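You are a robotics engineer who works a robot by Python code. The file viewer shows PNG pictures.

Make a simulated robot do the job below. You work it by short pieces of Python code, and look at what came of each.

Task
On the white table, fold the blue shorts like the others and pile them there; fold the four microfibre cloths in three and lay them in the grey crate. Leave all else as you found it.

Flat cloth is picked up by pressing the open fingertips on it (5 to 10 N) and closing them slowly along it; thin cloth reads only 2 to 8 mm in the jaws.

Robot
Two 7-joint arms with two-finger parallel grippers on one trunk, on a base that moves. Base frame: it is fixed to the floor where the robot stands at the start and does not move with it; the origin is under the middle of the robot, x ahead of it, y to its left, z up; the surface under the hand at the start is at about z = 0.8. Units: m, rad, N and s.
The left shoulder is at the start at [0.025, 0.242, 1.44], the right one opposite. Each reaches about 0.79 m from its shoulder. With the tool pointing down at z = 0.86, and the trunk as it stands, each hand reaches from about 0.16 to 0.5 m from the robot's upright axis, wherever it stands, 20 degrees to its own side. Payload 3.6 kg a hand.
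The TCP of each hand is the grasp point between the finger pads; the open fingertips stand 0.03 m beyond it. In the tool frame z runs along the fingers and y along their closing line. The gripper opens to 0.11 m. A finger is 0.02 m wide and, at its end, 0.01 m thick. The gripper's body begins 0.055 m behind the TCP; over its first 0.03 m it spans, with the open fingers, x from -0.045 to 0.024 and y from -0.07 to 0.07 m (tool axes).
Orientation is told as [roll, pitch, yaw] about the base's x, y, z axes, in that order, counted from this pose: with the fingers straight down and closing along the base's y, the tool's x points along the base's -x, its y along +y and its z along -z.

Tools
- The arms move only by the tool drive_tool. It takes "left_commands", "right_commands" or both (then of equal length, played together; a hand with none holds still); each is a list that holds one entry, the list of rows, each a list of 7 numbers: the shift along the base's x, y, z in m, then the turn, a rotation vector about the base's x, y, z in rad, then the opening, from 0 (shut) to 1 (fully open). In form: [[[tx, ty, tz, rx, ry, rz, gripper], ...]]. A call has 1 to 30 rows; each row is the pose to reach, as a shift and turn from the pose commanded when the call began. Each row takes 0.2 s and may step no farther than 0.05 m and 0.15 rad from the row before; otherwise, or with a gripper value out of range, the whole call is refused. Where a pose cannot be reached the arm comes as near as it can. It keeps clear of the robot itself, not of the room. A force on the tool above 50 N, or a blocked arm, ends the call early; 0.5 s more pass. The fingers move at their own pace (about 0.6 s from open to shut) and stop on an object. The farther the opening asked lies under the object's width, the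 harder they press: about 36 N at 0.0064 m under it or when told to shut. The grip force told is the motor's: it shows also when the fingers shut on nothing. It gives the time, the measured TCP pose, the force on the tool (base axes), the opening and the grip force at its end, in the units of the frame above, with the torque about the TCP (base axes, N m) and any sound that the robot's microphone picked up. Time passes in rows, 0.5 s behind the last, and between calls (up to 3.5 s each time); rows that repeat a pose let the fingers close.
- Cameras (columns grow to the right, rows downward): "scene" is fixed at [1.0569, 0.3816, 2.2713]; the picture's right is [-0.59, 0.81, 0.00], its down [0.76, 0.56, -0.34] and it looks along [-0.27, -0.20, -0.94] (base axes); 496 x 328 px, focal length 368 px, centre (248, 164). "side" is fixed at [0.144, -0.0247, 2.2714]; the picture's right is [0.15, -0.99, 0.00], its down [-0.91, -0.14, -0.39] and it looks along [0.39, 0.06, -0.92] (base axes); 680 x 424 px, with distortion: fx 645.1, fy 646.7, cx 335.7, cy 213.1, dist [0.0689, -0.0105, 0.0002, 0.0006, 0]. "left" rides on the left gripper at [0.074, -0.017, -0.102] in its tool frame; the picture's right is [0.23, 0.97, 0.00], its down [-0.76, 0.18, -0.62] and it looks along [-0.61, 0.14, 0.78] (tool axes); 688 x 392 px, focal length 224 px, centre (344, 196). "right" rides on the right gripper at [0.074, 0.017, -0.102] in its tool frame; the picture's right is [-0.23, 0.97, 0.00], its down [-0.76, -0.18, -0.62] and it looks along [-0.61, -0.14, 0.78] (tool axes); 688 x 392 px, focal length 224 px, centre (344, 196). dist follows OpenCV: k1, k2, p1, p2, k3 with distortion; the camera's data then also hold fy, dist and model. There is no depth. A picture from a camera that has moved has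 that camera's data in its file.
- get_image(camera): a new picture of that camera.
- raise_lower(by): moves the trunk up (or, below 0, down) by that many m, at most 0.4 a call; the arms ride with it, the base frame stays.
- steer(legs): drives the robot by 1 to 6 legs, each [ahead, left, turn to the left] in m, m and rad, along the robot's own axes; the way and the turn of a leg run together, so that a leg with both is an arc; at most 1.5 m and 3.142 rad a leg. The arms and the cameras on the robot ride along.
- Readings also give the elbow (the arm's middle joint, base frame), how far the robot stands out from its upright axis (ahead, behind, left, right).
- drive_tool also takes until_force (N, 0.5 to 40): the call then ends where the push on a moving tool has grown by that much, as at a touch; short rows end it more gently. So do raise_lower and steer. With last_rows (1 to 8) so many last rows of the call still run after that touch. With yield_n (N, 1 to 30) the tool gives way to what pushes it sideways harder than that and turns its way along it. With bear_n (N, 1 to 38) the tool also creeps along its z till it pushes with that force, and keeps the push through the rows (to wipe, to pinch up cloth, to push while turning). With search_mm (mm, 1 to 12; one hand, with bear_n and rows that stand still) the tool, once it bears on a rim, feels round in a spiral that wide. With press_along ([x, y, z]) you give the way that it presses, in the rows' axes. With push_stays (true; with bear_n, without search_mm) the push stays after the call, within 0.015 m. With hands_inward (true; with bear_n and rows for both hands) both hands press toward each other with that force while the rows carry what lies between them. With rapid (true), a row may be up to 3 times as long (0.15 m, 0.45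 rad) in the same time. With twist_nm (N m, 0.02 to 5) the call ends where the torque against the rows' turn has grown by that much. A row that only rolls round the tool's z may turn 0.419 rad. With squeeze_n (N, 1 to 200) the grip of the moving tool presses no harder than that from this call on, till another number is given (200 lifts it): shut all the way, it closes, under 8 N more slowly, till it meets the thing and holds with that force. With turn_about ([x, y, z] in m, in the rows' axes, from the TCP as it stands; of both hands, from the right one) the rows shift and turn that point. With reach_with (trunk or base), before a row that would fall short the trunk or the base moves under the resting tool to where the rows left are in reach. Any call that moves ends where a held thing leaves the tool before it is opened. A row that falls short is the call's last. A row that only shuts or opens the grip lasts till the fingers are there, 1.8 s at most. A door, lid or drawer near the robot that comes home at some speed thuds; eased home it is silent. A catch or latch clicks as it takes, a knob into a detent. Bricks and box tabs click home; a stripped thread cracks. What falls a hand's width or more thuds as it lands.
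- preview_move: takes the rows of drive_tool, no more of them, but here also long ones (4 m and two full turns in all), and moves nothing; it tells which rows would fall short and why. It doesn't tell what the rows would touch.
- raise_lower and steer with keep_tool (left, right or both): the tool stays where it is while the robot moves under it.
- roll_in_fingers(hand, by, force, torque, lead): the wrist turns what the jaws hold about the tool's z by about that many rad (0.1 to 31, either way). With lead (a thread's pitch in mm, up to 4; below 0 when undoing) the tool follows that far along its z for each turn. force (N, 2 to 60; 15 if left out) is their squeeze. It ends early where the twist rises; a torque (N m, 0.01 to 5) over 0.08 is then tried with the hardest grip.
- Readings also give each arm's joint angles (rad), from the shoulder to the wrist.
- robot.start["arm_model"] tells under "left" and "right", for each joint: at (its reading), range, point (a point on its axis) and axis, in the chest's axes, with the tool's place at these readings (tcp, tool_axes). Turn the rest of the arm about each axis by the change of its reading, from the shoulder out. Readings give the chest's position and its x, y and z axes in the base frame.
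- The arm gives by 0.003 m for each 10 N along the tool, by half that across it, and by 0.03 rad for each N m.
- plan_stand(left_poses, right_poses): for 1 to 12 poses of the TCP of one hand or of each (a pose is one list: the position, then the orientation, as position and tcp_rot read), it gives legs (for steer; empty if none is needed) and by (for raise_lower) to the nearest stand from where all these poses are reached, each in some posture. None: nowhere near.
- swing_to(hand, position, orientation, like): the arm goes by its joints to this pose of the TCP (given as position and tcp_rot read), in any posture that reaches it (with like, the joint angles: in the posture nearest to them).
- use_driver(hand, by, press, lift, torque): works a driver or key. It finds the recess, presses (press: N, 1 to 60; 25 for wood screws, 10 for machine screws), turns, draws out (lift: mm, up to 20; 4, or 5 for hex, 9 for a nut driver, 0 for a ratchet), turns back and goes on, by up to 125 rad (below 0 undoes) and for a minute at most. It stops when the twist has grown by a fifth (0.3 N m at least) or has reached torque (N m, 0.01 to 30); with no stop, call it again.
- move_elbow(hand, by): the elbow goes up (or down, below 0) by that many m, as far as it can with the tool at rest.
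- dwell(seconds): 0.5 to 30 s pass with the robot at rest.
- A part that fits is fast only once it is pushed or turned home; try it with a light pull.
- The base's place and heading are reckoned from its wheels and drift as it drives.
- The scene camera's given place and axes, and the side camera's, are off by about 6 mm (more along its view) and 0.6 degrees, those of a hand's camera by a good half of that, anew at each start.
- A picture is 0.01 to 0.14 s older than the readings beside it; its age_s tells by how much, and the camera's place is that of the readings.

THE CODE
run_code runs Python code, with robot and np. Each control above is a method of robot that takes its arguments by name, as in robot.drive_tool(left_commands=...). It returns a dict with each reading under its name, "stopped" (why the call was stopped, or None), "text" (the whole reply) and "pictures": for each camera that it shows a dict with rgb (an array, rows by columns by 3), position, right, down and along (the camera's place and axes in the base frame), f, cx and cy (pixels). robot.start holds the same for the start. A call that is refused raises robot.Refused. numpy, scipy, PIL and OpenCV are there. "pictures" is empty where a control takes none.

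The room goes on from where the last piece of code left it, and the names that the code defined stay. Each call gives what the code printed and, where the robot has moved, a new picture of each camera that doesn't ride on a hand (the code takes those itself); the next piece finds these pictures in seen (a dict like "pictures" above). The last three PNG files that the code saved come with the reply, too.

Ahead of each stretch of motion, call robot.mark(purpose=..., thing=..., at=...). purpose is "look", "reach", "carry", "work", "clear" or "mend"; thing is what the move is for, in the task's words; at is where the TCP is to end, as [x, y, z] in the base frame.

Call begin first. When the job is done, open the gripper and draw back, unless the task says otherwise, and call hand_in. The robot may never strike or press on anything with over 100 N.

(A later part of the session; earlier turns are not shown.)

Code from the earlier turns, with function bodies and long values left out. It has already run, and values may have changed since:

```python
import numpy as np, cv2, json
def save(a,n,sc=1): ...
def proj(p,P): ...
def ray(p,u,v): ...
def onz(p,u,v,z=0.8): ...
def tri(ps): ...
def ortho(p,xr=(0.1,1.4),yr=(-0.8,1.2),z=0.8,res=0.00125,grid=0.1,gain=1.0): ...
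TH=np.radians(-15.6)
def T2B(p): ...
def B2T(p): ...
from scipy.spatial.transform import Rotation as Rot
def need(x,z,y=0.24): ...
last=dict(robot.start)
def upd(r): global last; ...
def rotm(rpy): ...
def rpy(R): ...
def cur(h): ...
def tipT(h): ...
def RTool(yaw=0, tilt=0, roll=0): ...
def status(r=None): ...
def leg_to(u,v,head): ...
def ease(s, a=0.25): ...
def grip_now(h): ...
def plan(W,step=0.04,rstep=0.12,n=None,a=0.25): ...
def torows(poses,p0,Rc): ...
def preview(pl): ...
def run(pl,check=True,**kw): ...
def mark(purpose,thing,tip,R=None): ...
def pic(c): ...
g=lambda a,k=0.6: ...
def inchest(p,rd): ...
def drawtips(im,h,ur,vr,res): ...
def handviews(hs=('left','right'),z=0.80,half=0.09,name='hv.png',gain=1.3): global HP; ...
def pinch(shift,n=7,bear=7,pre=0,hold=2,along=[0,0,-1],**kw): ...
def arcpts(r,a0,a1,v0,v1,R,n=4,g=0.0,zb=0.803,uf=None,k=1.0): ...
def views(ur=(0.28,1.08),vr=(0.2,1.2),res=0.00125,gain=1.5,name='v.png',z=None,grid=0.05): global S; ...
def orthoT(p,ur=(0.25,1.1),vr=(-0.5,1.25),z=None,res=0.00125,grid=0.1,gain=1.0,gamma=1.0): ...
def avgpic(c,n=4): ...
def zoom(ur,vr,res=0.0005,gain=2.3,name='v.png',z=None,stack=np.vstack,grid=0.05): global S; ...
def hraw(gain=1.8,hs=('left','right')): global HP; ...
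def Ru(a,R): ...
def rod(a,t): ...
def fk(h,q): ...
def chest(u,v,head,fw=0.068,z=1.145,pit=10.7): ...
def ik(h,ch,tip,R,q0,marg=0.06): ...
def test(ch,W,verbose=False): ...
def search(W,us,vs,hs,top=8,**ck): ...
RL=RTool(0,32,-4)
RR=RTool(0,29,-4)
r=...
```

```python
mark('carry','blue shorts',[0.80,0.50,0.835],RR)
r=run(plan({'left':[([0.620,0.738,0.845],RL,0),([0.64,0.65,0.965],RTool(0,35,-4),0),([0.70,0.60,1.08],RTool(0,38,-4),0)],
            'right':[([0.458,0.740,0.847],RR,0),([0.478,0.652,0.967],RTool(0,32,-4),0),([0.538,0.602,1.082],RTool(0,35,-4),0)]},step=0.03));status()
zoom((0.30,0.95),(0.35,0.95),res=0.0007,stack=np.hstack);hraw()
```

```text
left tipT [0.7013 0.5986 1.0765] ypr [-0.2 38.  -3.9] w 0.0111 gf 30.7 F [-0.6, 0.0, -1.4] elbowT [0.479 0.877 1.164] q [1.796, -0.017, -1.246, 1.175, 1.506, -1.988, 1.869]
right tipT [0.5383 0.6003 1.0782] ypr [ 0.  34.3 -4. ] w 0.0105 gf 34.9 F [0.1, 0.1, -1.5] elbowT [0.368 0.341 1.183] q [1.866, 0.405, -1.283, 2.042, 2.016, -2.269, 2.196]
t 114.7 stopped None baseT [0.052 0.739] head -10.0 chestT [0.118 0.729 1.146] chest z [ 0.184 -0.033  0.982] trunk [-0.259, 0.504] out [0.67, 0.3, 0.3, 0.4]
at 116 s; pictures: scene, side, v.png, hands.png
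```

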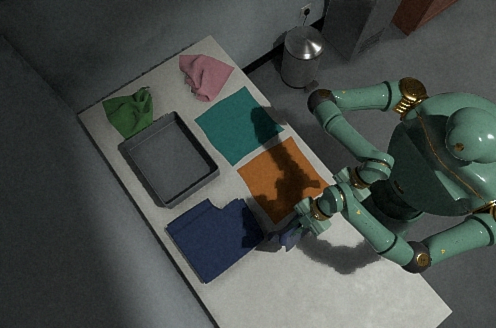

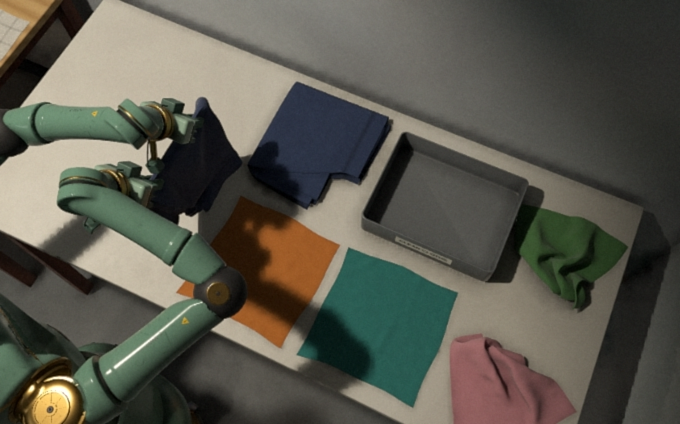

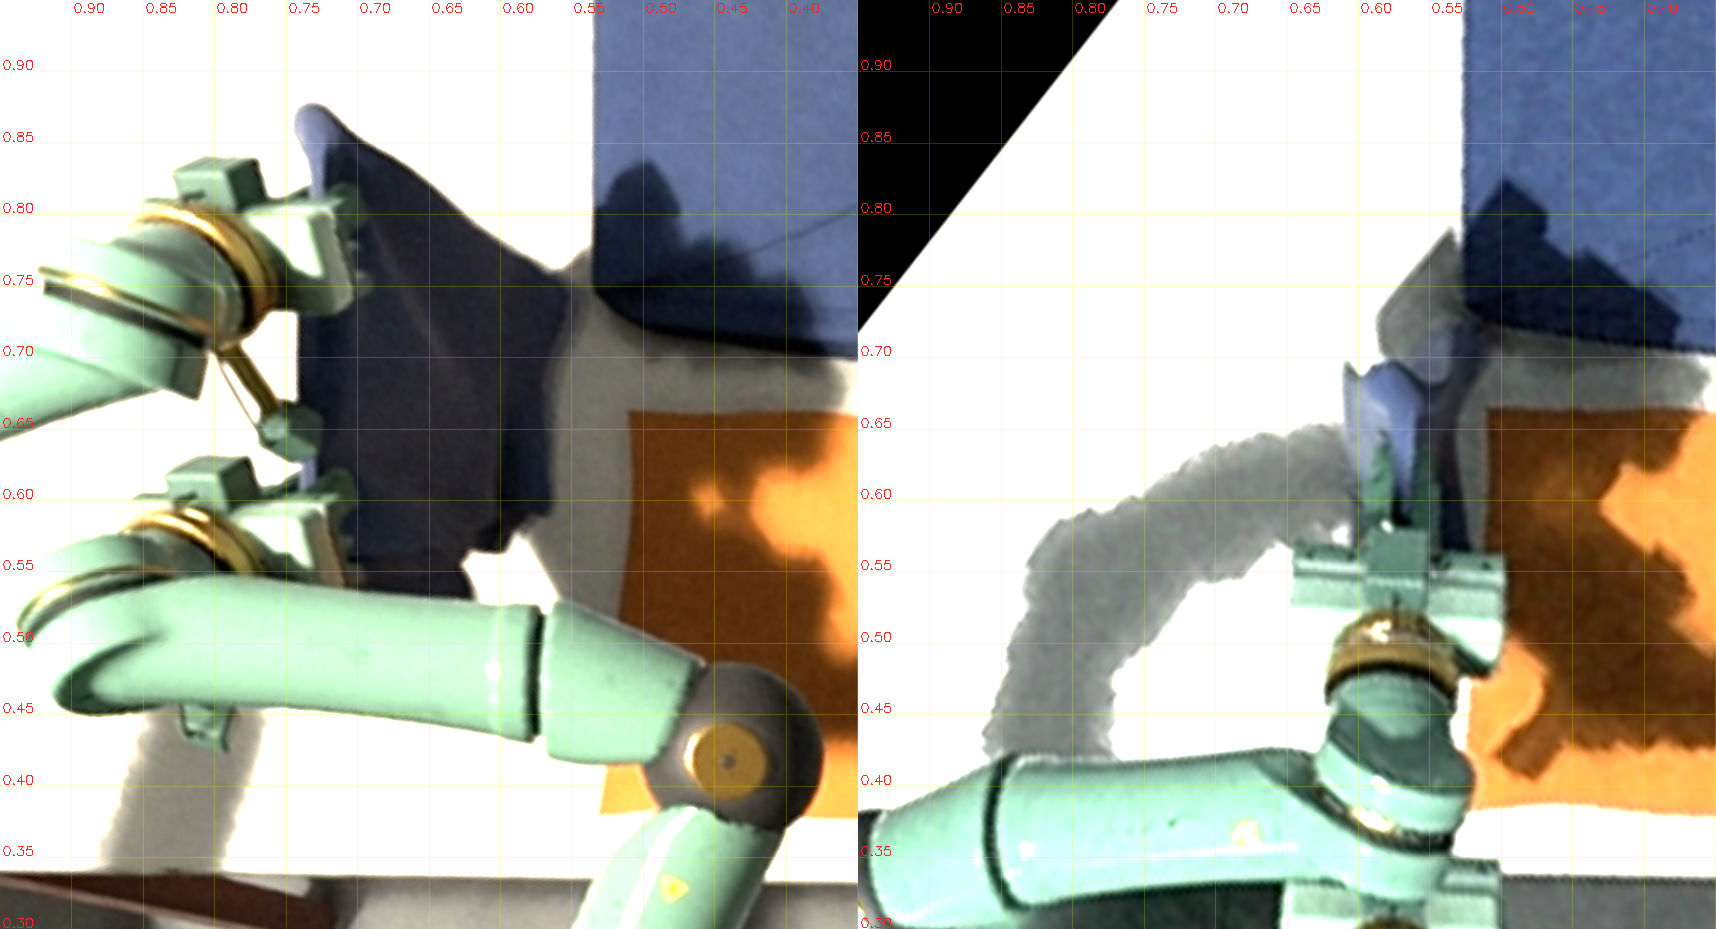

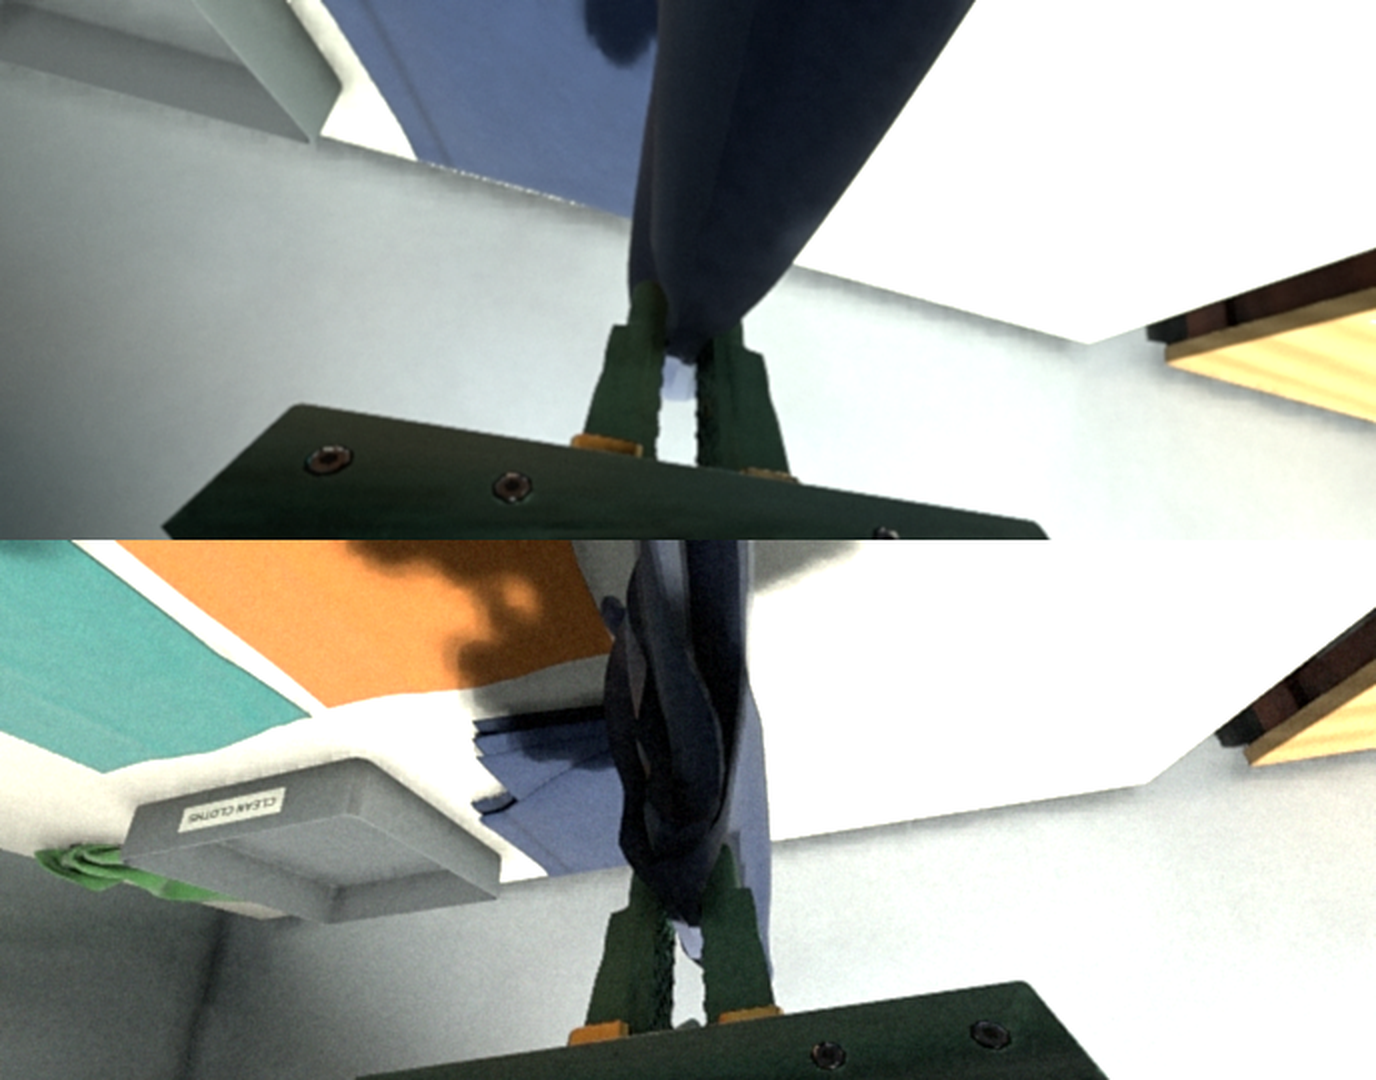

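```python
def base_now():
    x,y,hd=last['robot x, y, heading'];b=B2T([x,y,0]);return b[0],b[1],np.degrees(hd-TH)
def before(stand,tip,R):
    # pose now that rides to (tip,R) when the base goes to stand
    u0,v0,h0=base_now();Q=Rot.from_euler('z',h0-stand[2],degrees=True).as_matrix()
    return Q@(np.array(tip)-[stand[0],stand[1],0])+[u0,v0,0],Q@R
ST=(0.18,0.44,-15)
a=before(ST,[0.925,0.33,1.09],Ru(-12,RTool(0,41)));b=before(ST,[0.762,0.332,1.092],Ru(-4,RTool(0,37)));print(a[0],b[0])
r=run(plan({'left':[(a[0],a[1],0)],'right':[(b[0],b[1],0)]},step=0.03))
if r:
    r=upd(robot.steer(legs=[leg_to(*ST)]));status()
    zoom((0.60,1.1),(0.1,0.62),res=0.0006,stack=np.hstack,z=0.815);handviews(half=0.3,z=0.82,gain=1.6)
```

```text
[0.80331387 0.69419332 1.09      ] [0.64075743 0.68201114 1.092     ]
left tipT [0.9244 0.3231 1.0908] ypr [  9.8  39.9 -15.3] w 0.0111 gf 30.9 F [-0.9, -0.2, -1.0] elbowT [0.634 0.588 1.156] q [1.766, 0.166, -1.15, 1.056, 1.337, -1.726, 1.649]
right tipT [0.7615 0.3242 1.0931] ypr [ 2.6 37.1 -4.8] w 0.0105 gf 35.6 F [0.5, -0.5, -1.5] elbowT [0.506 0.104 1.149] q [1.74, 0.061, -1.134, 1.534, 1.667, -2.187, 1.751]
t 124.5 stopped None baseT [0.179 0.434] head -14.8 chestT [0.246 0.416 1.145] chest z [ 0.181 -0.049  0.982] trunk [-0.259, 0.504] out [0.76, 0.32, 0.35, 0.31]
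at 126 s; pictures: scene, side, v.png, hv.png
```

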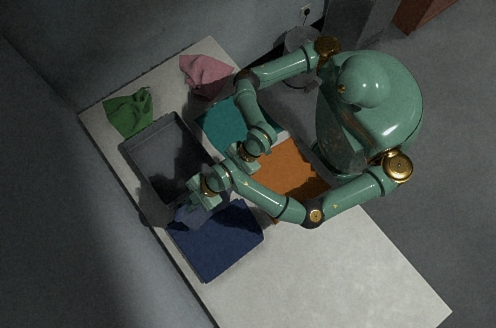

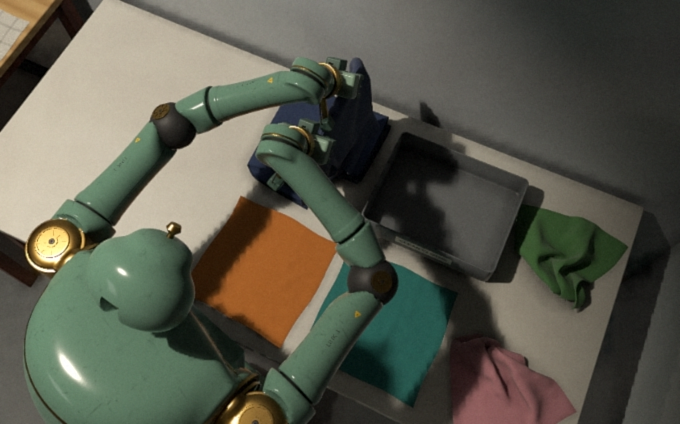

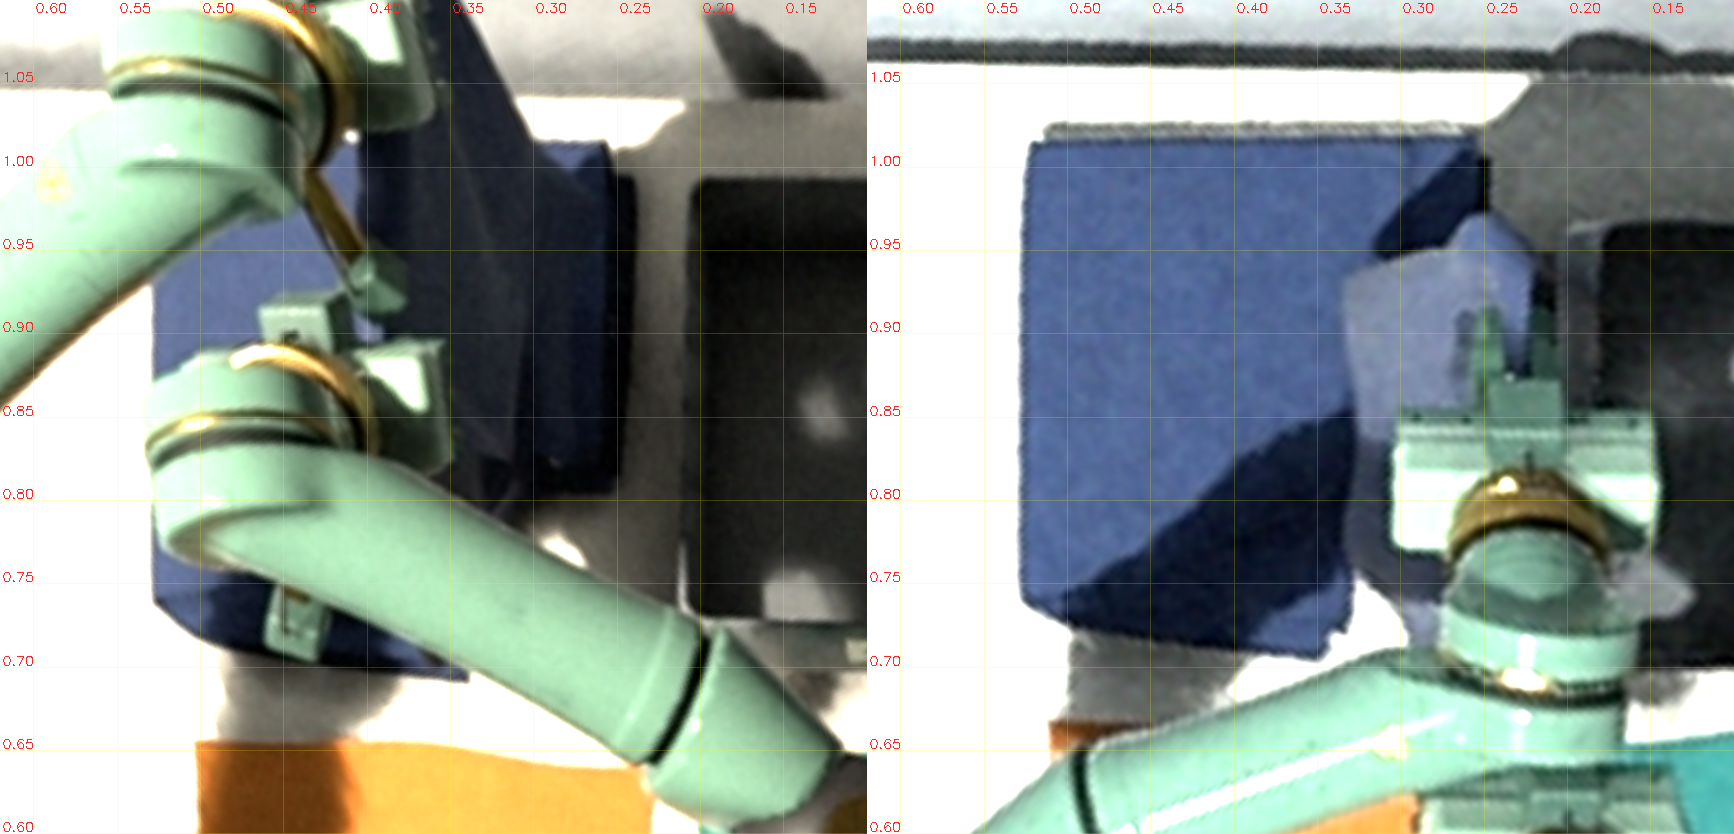

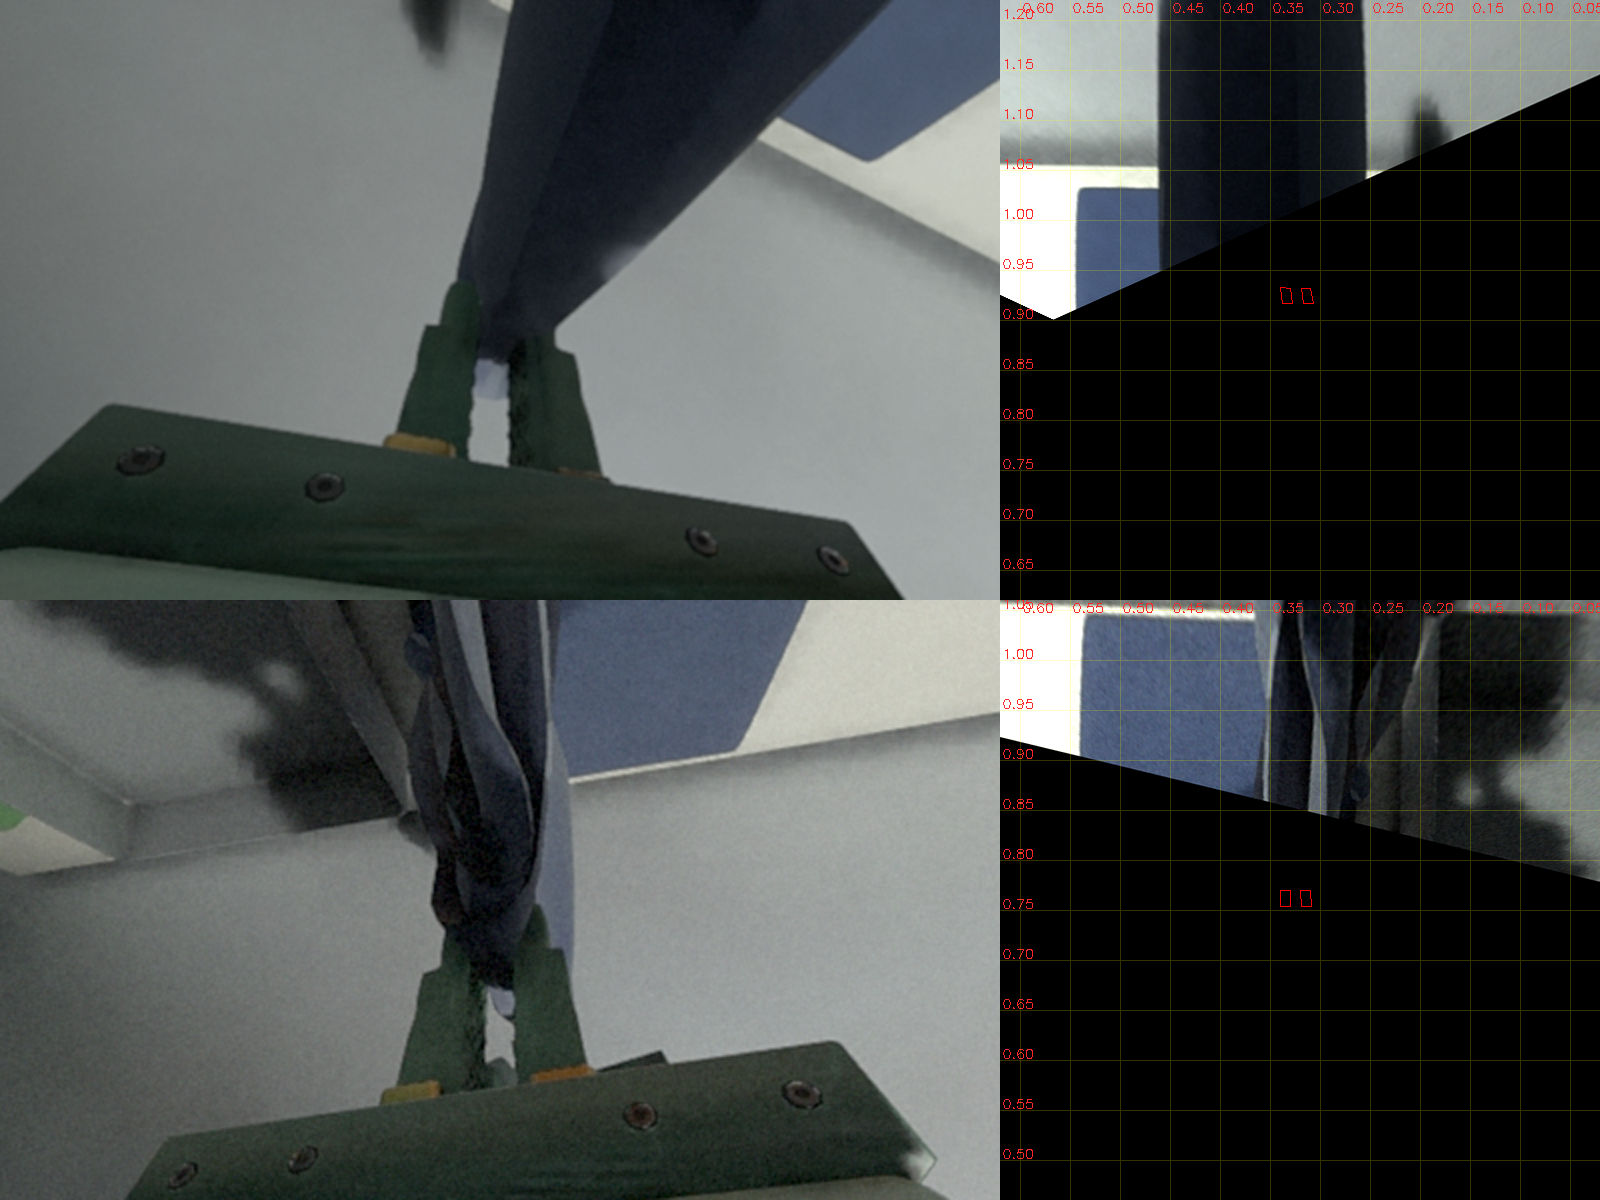

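```python
def laypath(ul,tl=43,tr=40,r0=-18,r1=8):
    pts=[(0.312,1.075),(0.322,1.04),(0.40,0.95),(0.497,0.843)]
    return {'left':[([ul,v,z],Ru(a,RTool(0,tl)),0) for (v,z),a in zip(pts,(r0,r0,r0*0.7,-6))],'right':[([ul-0.163,v,z+0.001],Ru(a,RTool(0,tr)),0) for (v,z),a in zip(pts,(-4,-4,r1/3,r1))]}
ch=(np.array(last['chest position']),np.array(last['chest axes']).T)
for ul in(0.986,0.978,0.97):
    for r1 in(0,8,14):
        W=laypath(ul,r1=r1);print(ul,r1,round(test(ch,W),3),preview(plan(W,step=0.028))[:200])
```

```text
0.986 0 0.044 right hand would fall short: row 14, 15, 16 (row 14: joint 2 at its end (1 is at the shoulder); short by 0.014 m and 0.0 rad; the last pose is in reach with the trunk moved by -0.25 m; with reach_with
0.986 8 0.017 right hand would fall short: row 16 (row 16: joint 2 at its end (1 is at the shoulder); short by 0.003 m and 0.0 rad; the last pose is in reach with the trunk moved by -0.05 m; with reach_with the rob
0.986 14 0.002 every row is in reach
0.978 0 0.041 right hand would fall short: row 14, 15, 16 (row 14: joint 2 at its end (1 is at the shoulder); short by 0.007 m and 0.0 rad; the last pose is in reach with the trunk moved by -0.25 m; with reach_with
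0.978 8 0.008 every row is in reach
0.978 14 0.0 every row is in reach
0.97 0 0.037 right hand would fall short: row 15, 16 (row 15: joint 2 at its end (1 is at the shoulder); short by 0.01 m and 0.0 rad; the last pose is in reach with the trunk moved by -0.05 m; with reach_with the 
0.97 8 0.004 every row is in reach
0.97 14 0.0 every row is in reach
at 126 s; pictures: scene, side
```

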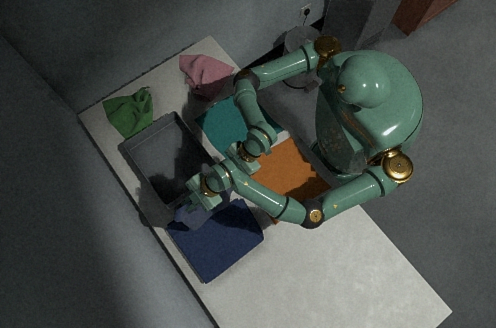

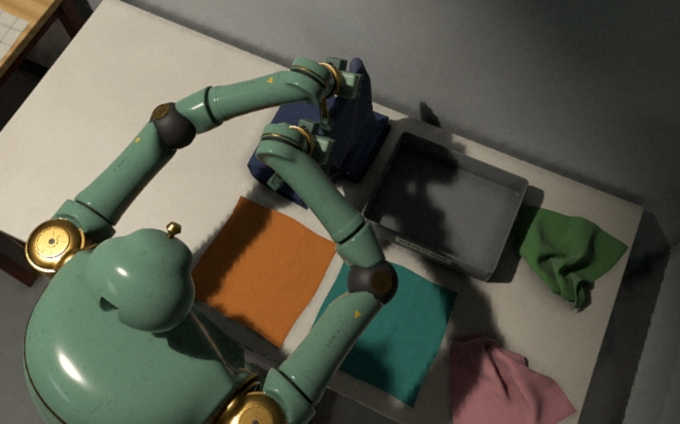

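```python
W=laypath(0.982,tl=42,tr=40,r1=10)
mark('carry','blue shorts',W['right'][-1][0],W['right'][-1][1])
r=run(plan({h:w[:3] for h,w in W.items()},step=0.025));status()
zoom((0.60,1.1),(0.1,0.62),res=0.0006,stack=np.hstack,z=0.82);hraw()
```

```text
left tipT [0.9815 0.3992 0.9495] ypr [ 11.4  40.8 -17.1] w 0.0108 gf 30.5 F [-0.8, -0.2, -0.2] elbowT [0.633 0.643 1.082] q [1.524, 0.34, -1.203, 1.042, 1.103, -1.306, 1.442]
right tipT [0.8189 0.3998 0.9508] ypr [-2.8 40.1  4.2] w 0.0105 gf 35.1 F [0.9, -0.2, -0.7] elbowT [0.504 0.167 1.061] q [1.456, -0.127, -1.229, 1.248, 1.093, -1.66, 1.513]
t 129.0 stopped None baseT [0.179 0.434] head -14.8 chestT [0.246 0.416 1.146] chest z [ 0.181 -0.048  0.982] trunk [-0.259, 0.504] out [0.79, 0.32, 0.4, 0.3]
at 129 s; pictures: scene, side, v.png, hands.png
```

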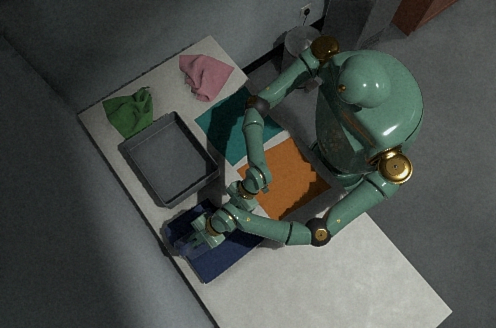

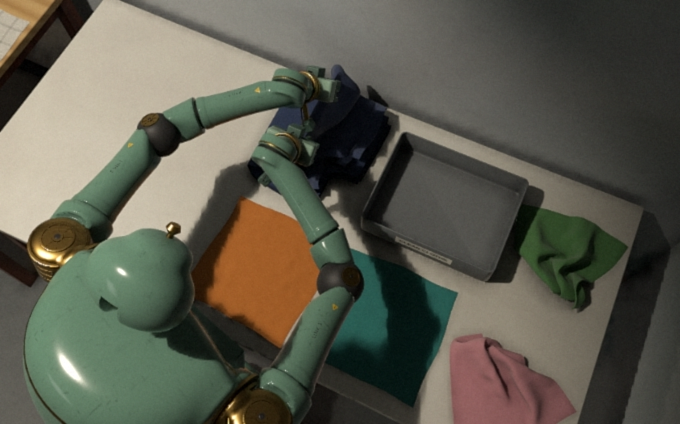

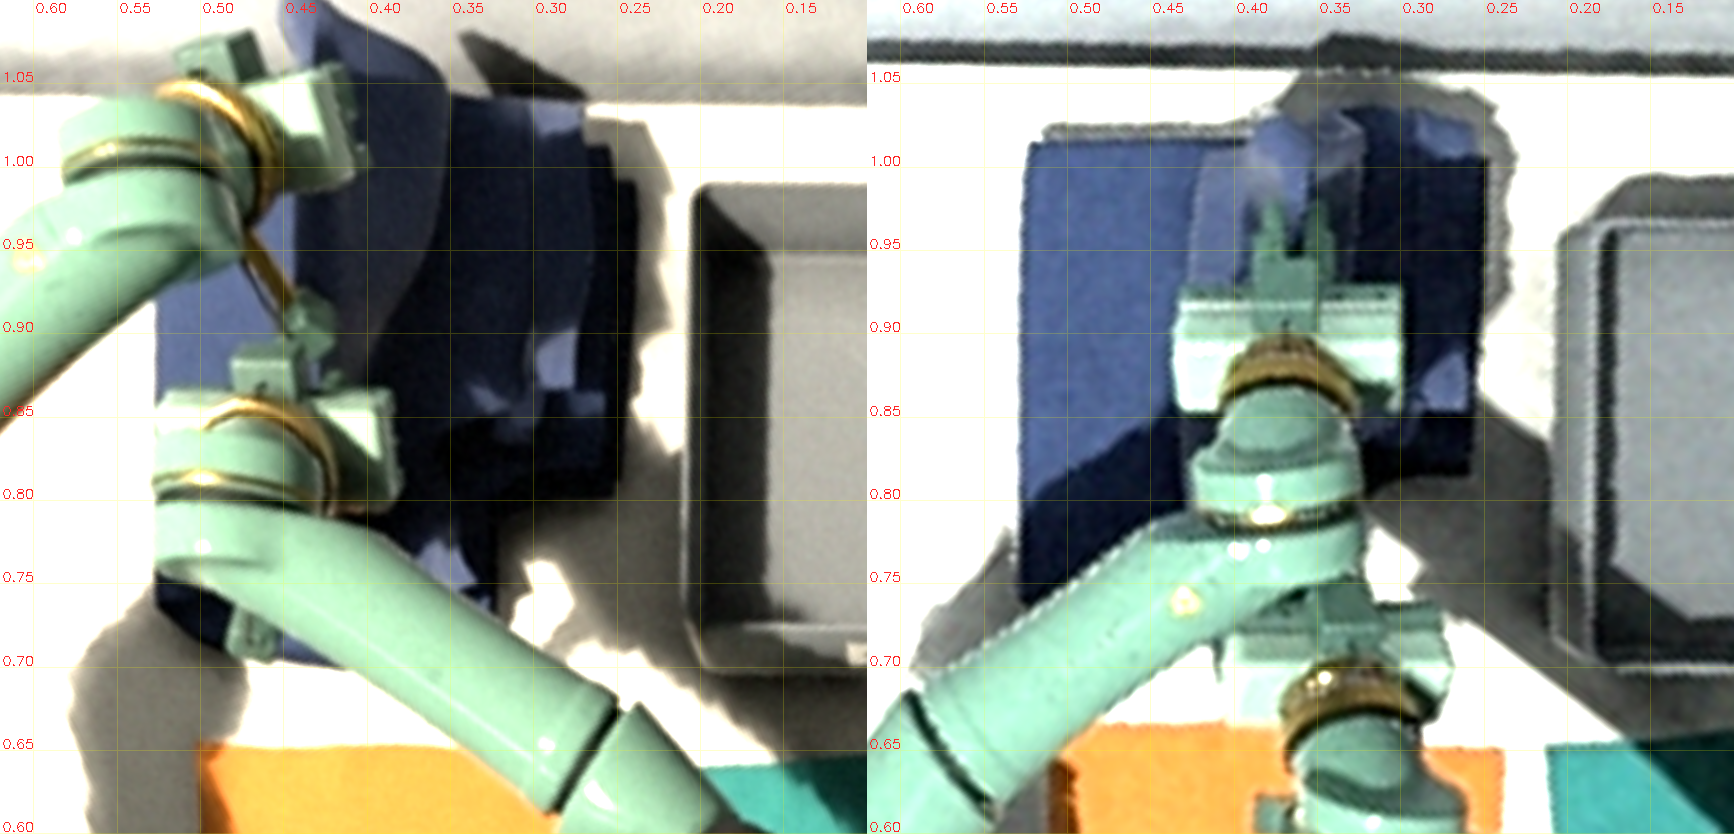

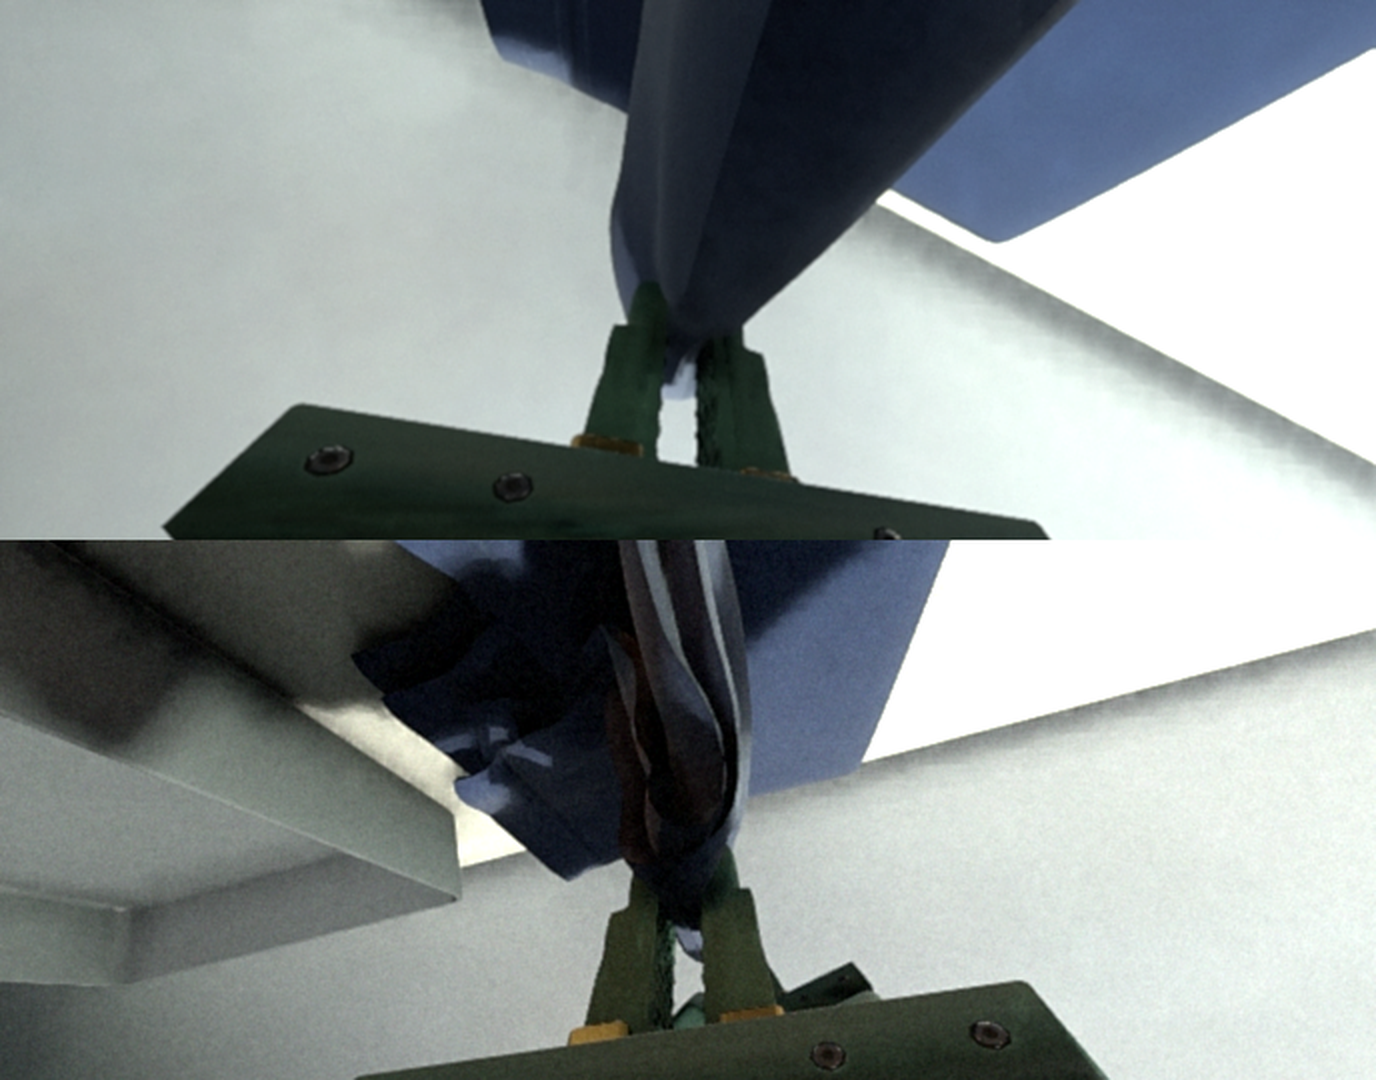

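```python
W=laypath(0.976,tl=41,tr=39,r1=10)
r=run(plan({h:w[3:] for h,w in W.items()},step=0.025));status()
zoom((0.60,1.1),(0.1,0.62),res=0.0006,stack=np.hstack,z=0.825);hraw()
```

```text
left tipT [0.9751 0.4947 0.8479] ypr [ 5.2 40.9 -8.3] w 0.0111 gf 30.8 F [-3.3, -1.8, 6.4] elbowT [0.617 0.706 1.04 ] q [1.36, 0.534, -1.267, 1.14, 1.0, -1.154, 1.36]
right tipT [0.8126 0.4958 0.8472] ypr [-7.8 38.7 12.4] w 0.0105 gf 35.9 F [-0.1, -4.2, 8.3] elbowT [0.483 0.25  1.026] q [1.307, -0.384, -1.344, 0.867, 0.838, -1.274, 1.477]
t 130.9 stopped None baseT [0.179 0.434] head -14.9 chestT [0.244 0.416 1.146] chest z [ 0.18  -0.049  0.982] trunk [-0.259, 0.504] out [0.76, 0.32, 0.45, 0.31]
at 132 s; pictures: scene, side, v.png, hands.png
```

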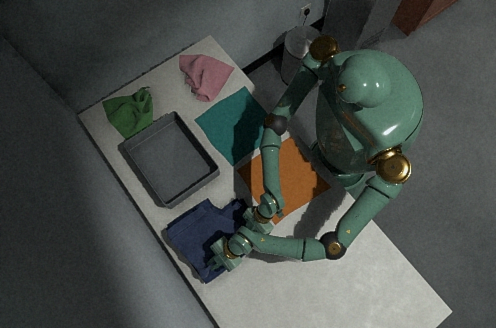

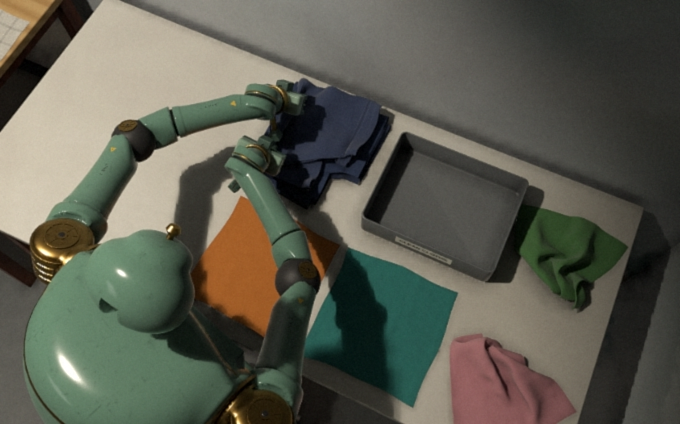

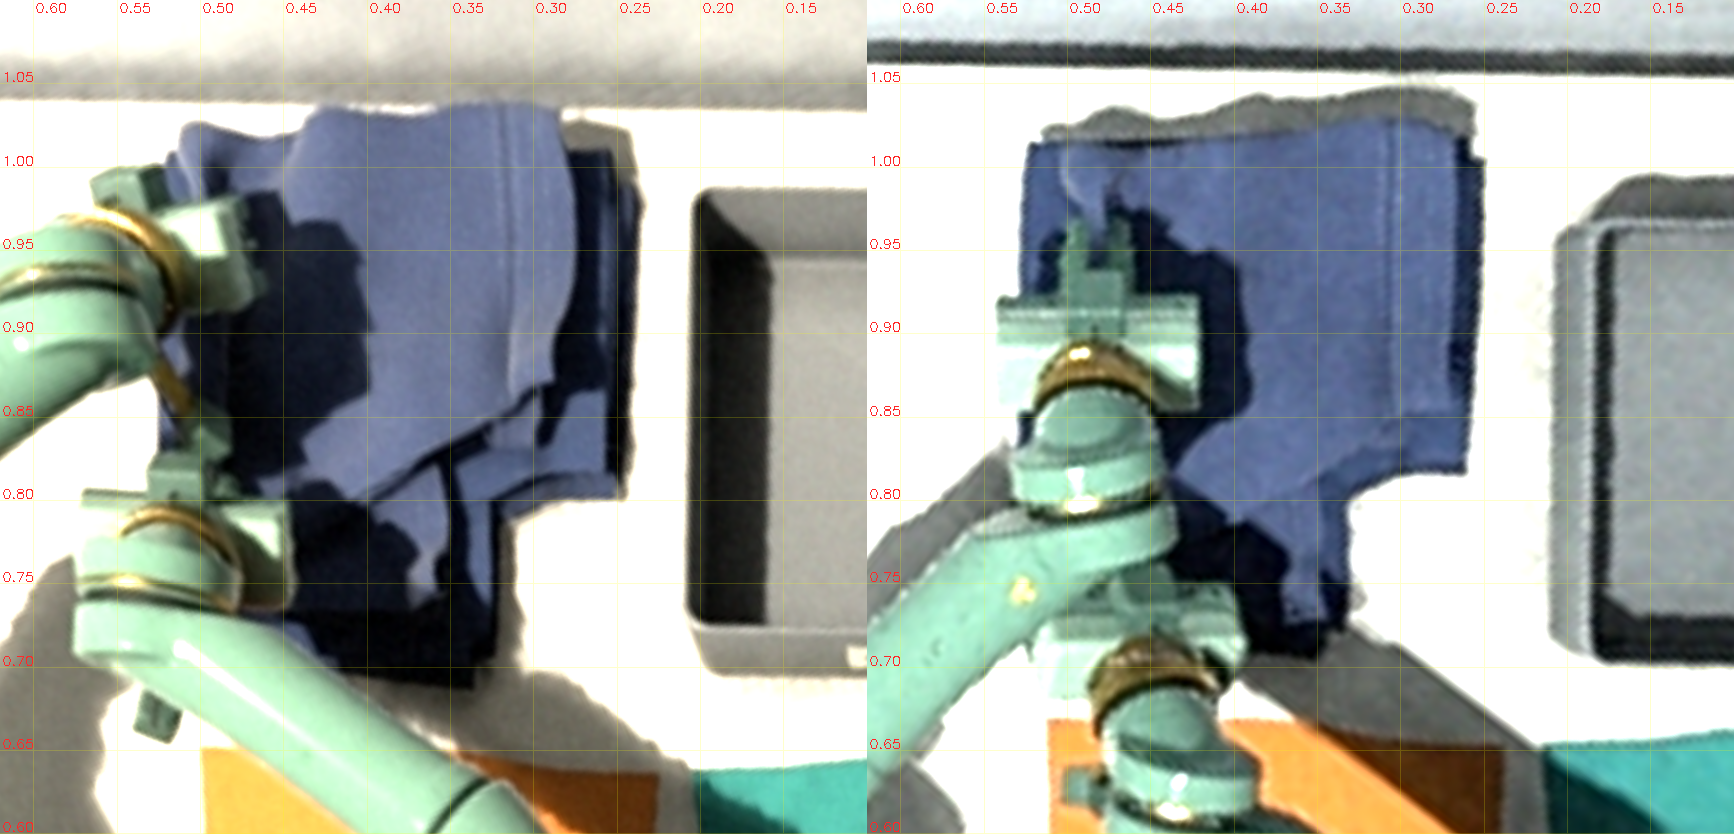

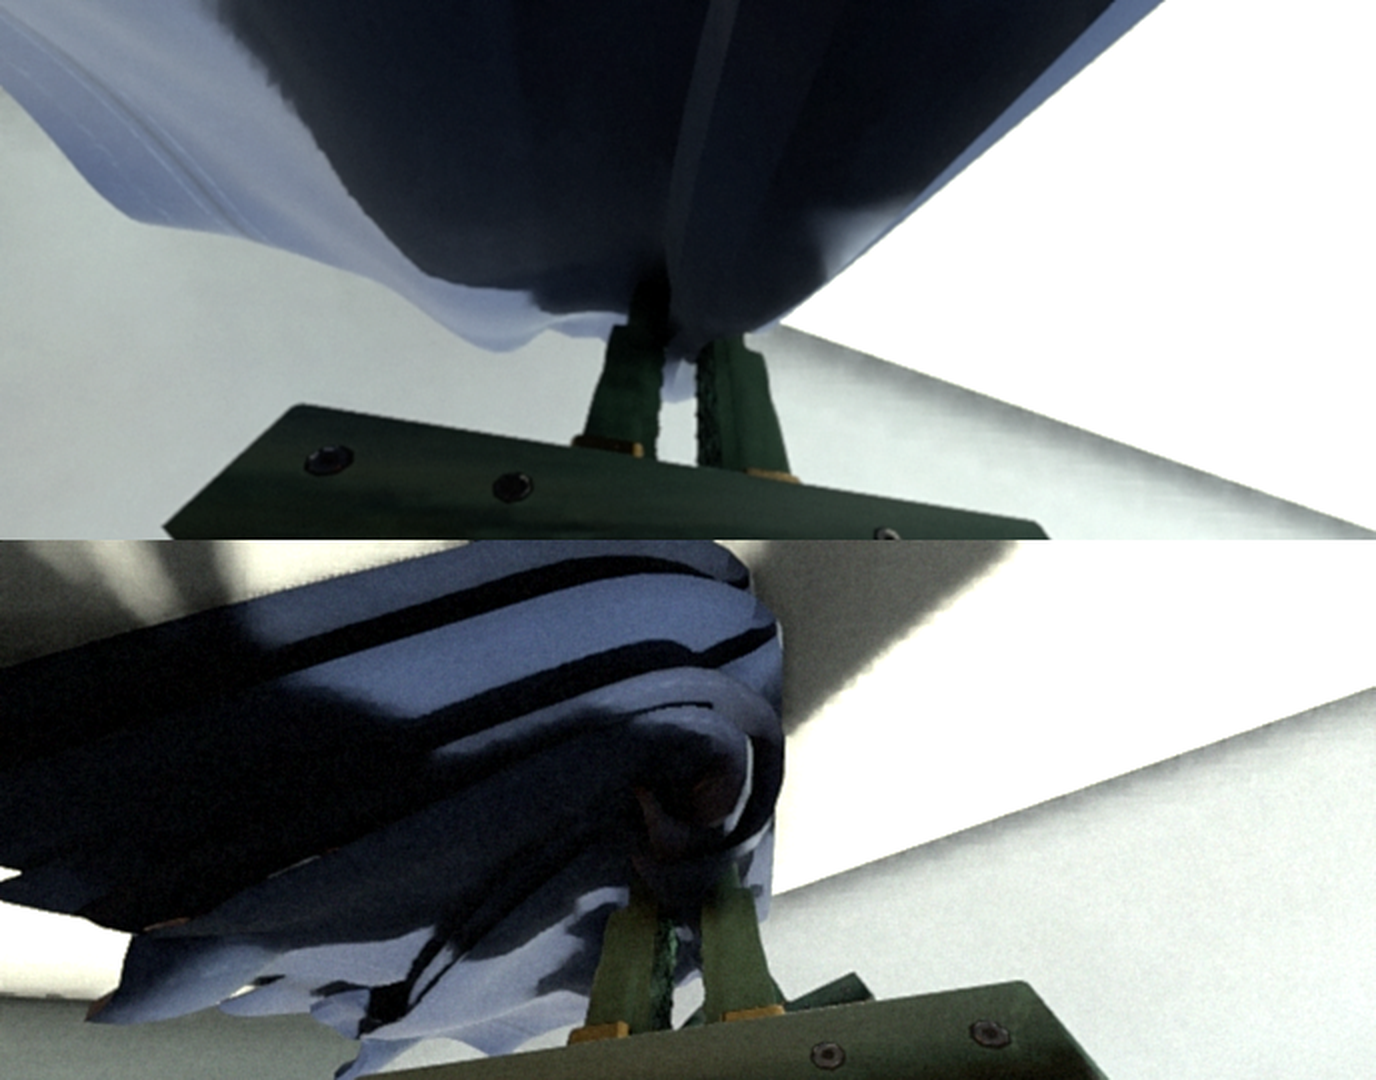

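```python
mark('clear','blue shorts',[0.68,0.36,0.96],RTool(0,25))
pl_=plan({'left':[([0.975,0.498,0.858],None,0.15),([0.972,0.503,0.872],None,0.45),([0.93,0.505,0.93],RTool(0,36,-3),0.5),([0.80,0.56,0.98],RTool(0,25),0.5)],
          'right':[([0.812,0.496,0.858],None,0.15),([0.808,0.497,0.872],None,0.45),([0.77,0.47,0.93],RTool(-3,35,7),0.5),([0.66,0.33,0.97],RTool(0,25),0.5)]},step=0.03,n=14)
r=run(pl_);status()
zoom((0.62,1.1),(0.18,0.62),res=0.00055,stack=np.hstack,z=0.84);hraw()
```

```text
left tipT [0.8014 0.5625 0.9754] ypr [-0.1 25.   0.5] w 0.054 gf 0.0 F [0.0, -0.2, -0.4] elbowT [0.587 0.818 1.12 ] q [1.613, 0.935, -1.274, 1.922, 1.785, -1.977, 1.831]
right tipT [0.6607 0.3315 0.9667] ypr [-0.4 24.6  0.6] w 0.0546 gf 0.1 F [0.2, -0.3, 0.0] elbowT [0.486 0.071 1.066] q [1.48, 0.18, -1.206, 1.895, 1.803, -2.302, 2.079]
t 135.6 stopped None baseT [0.179 0.434] head -14.8 chestT [0.246 0.416 1.146] chest z [ 0.181 -0.049  0.982] trunk [-0.259, 0.504] out [0.58, 0.32, 0.55, 0.34]
at 136 s; pictures: scene, side, v.png, hands.png
```

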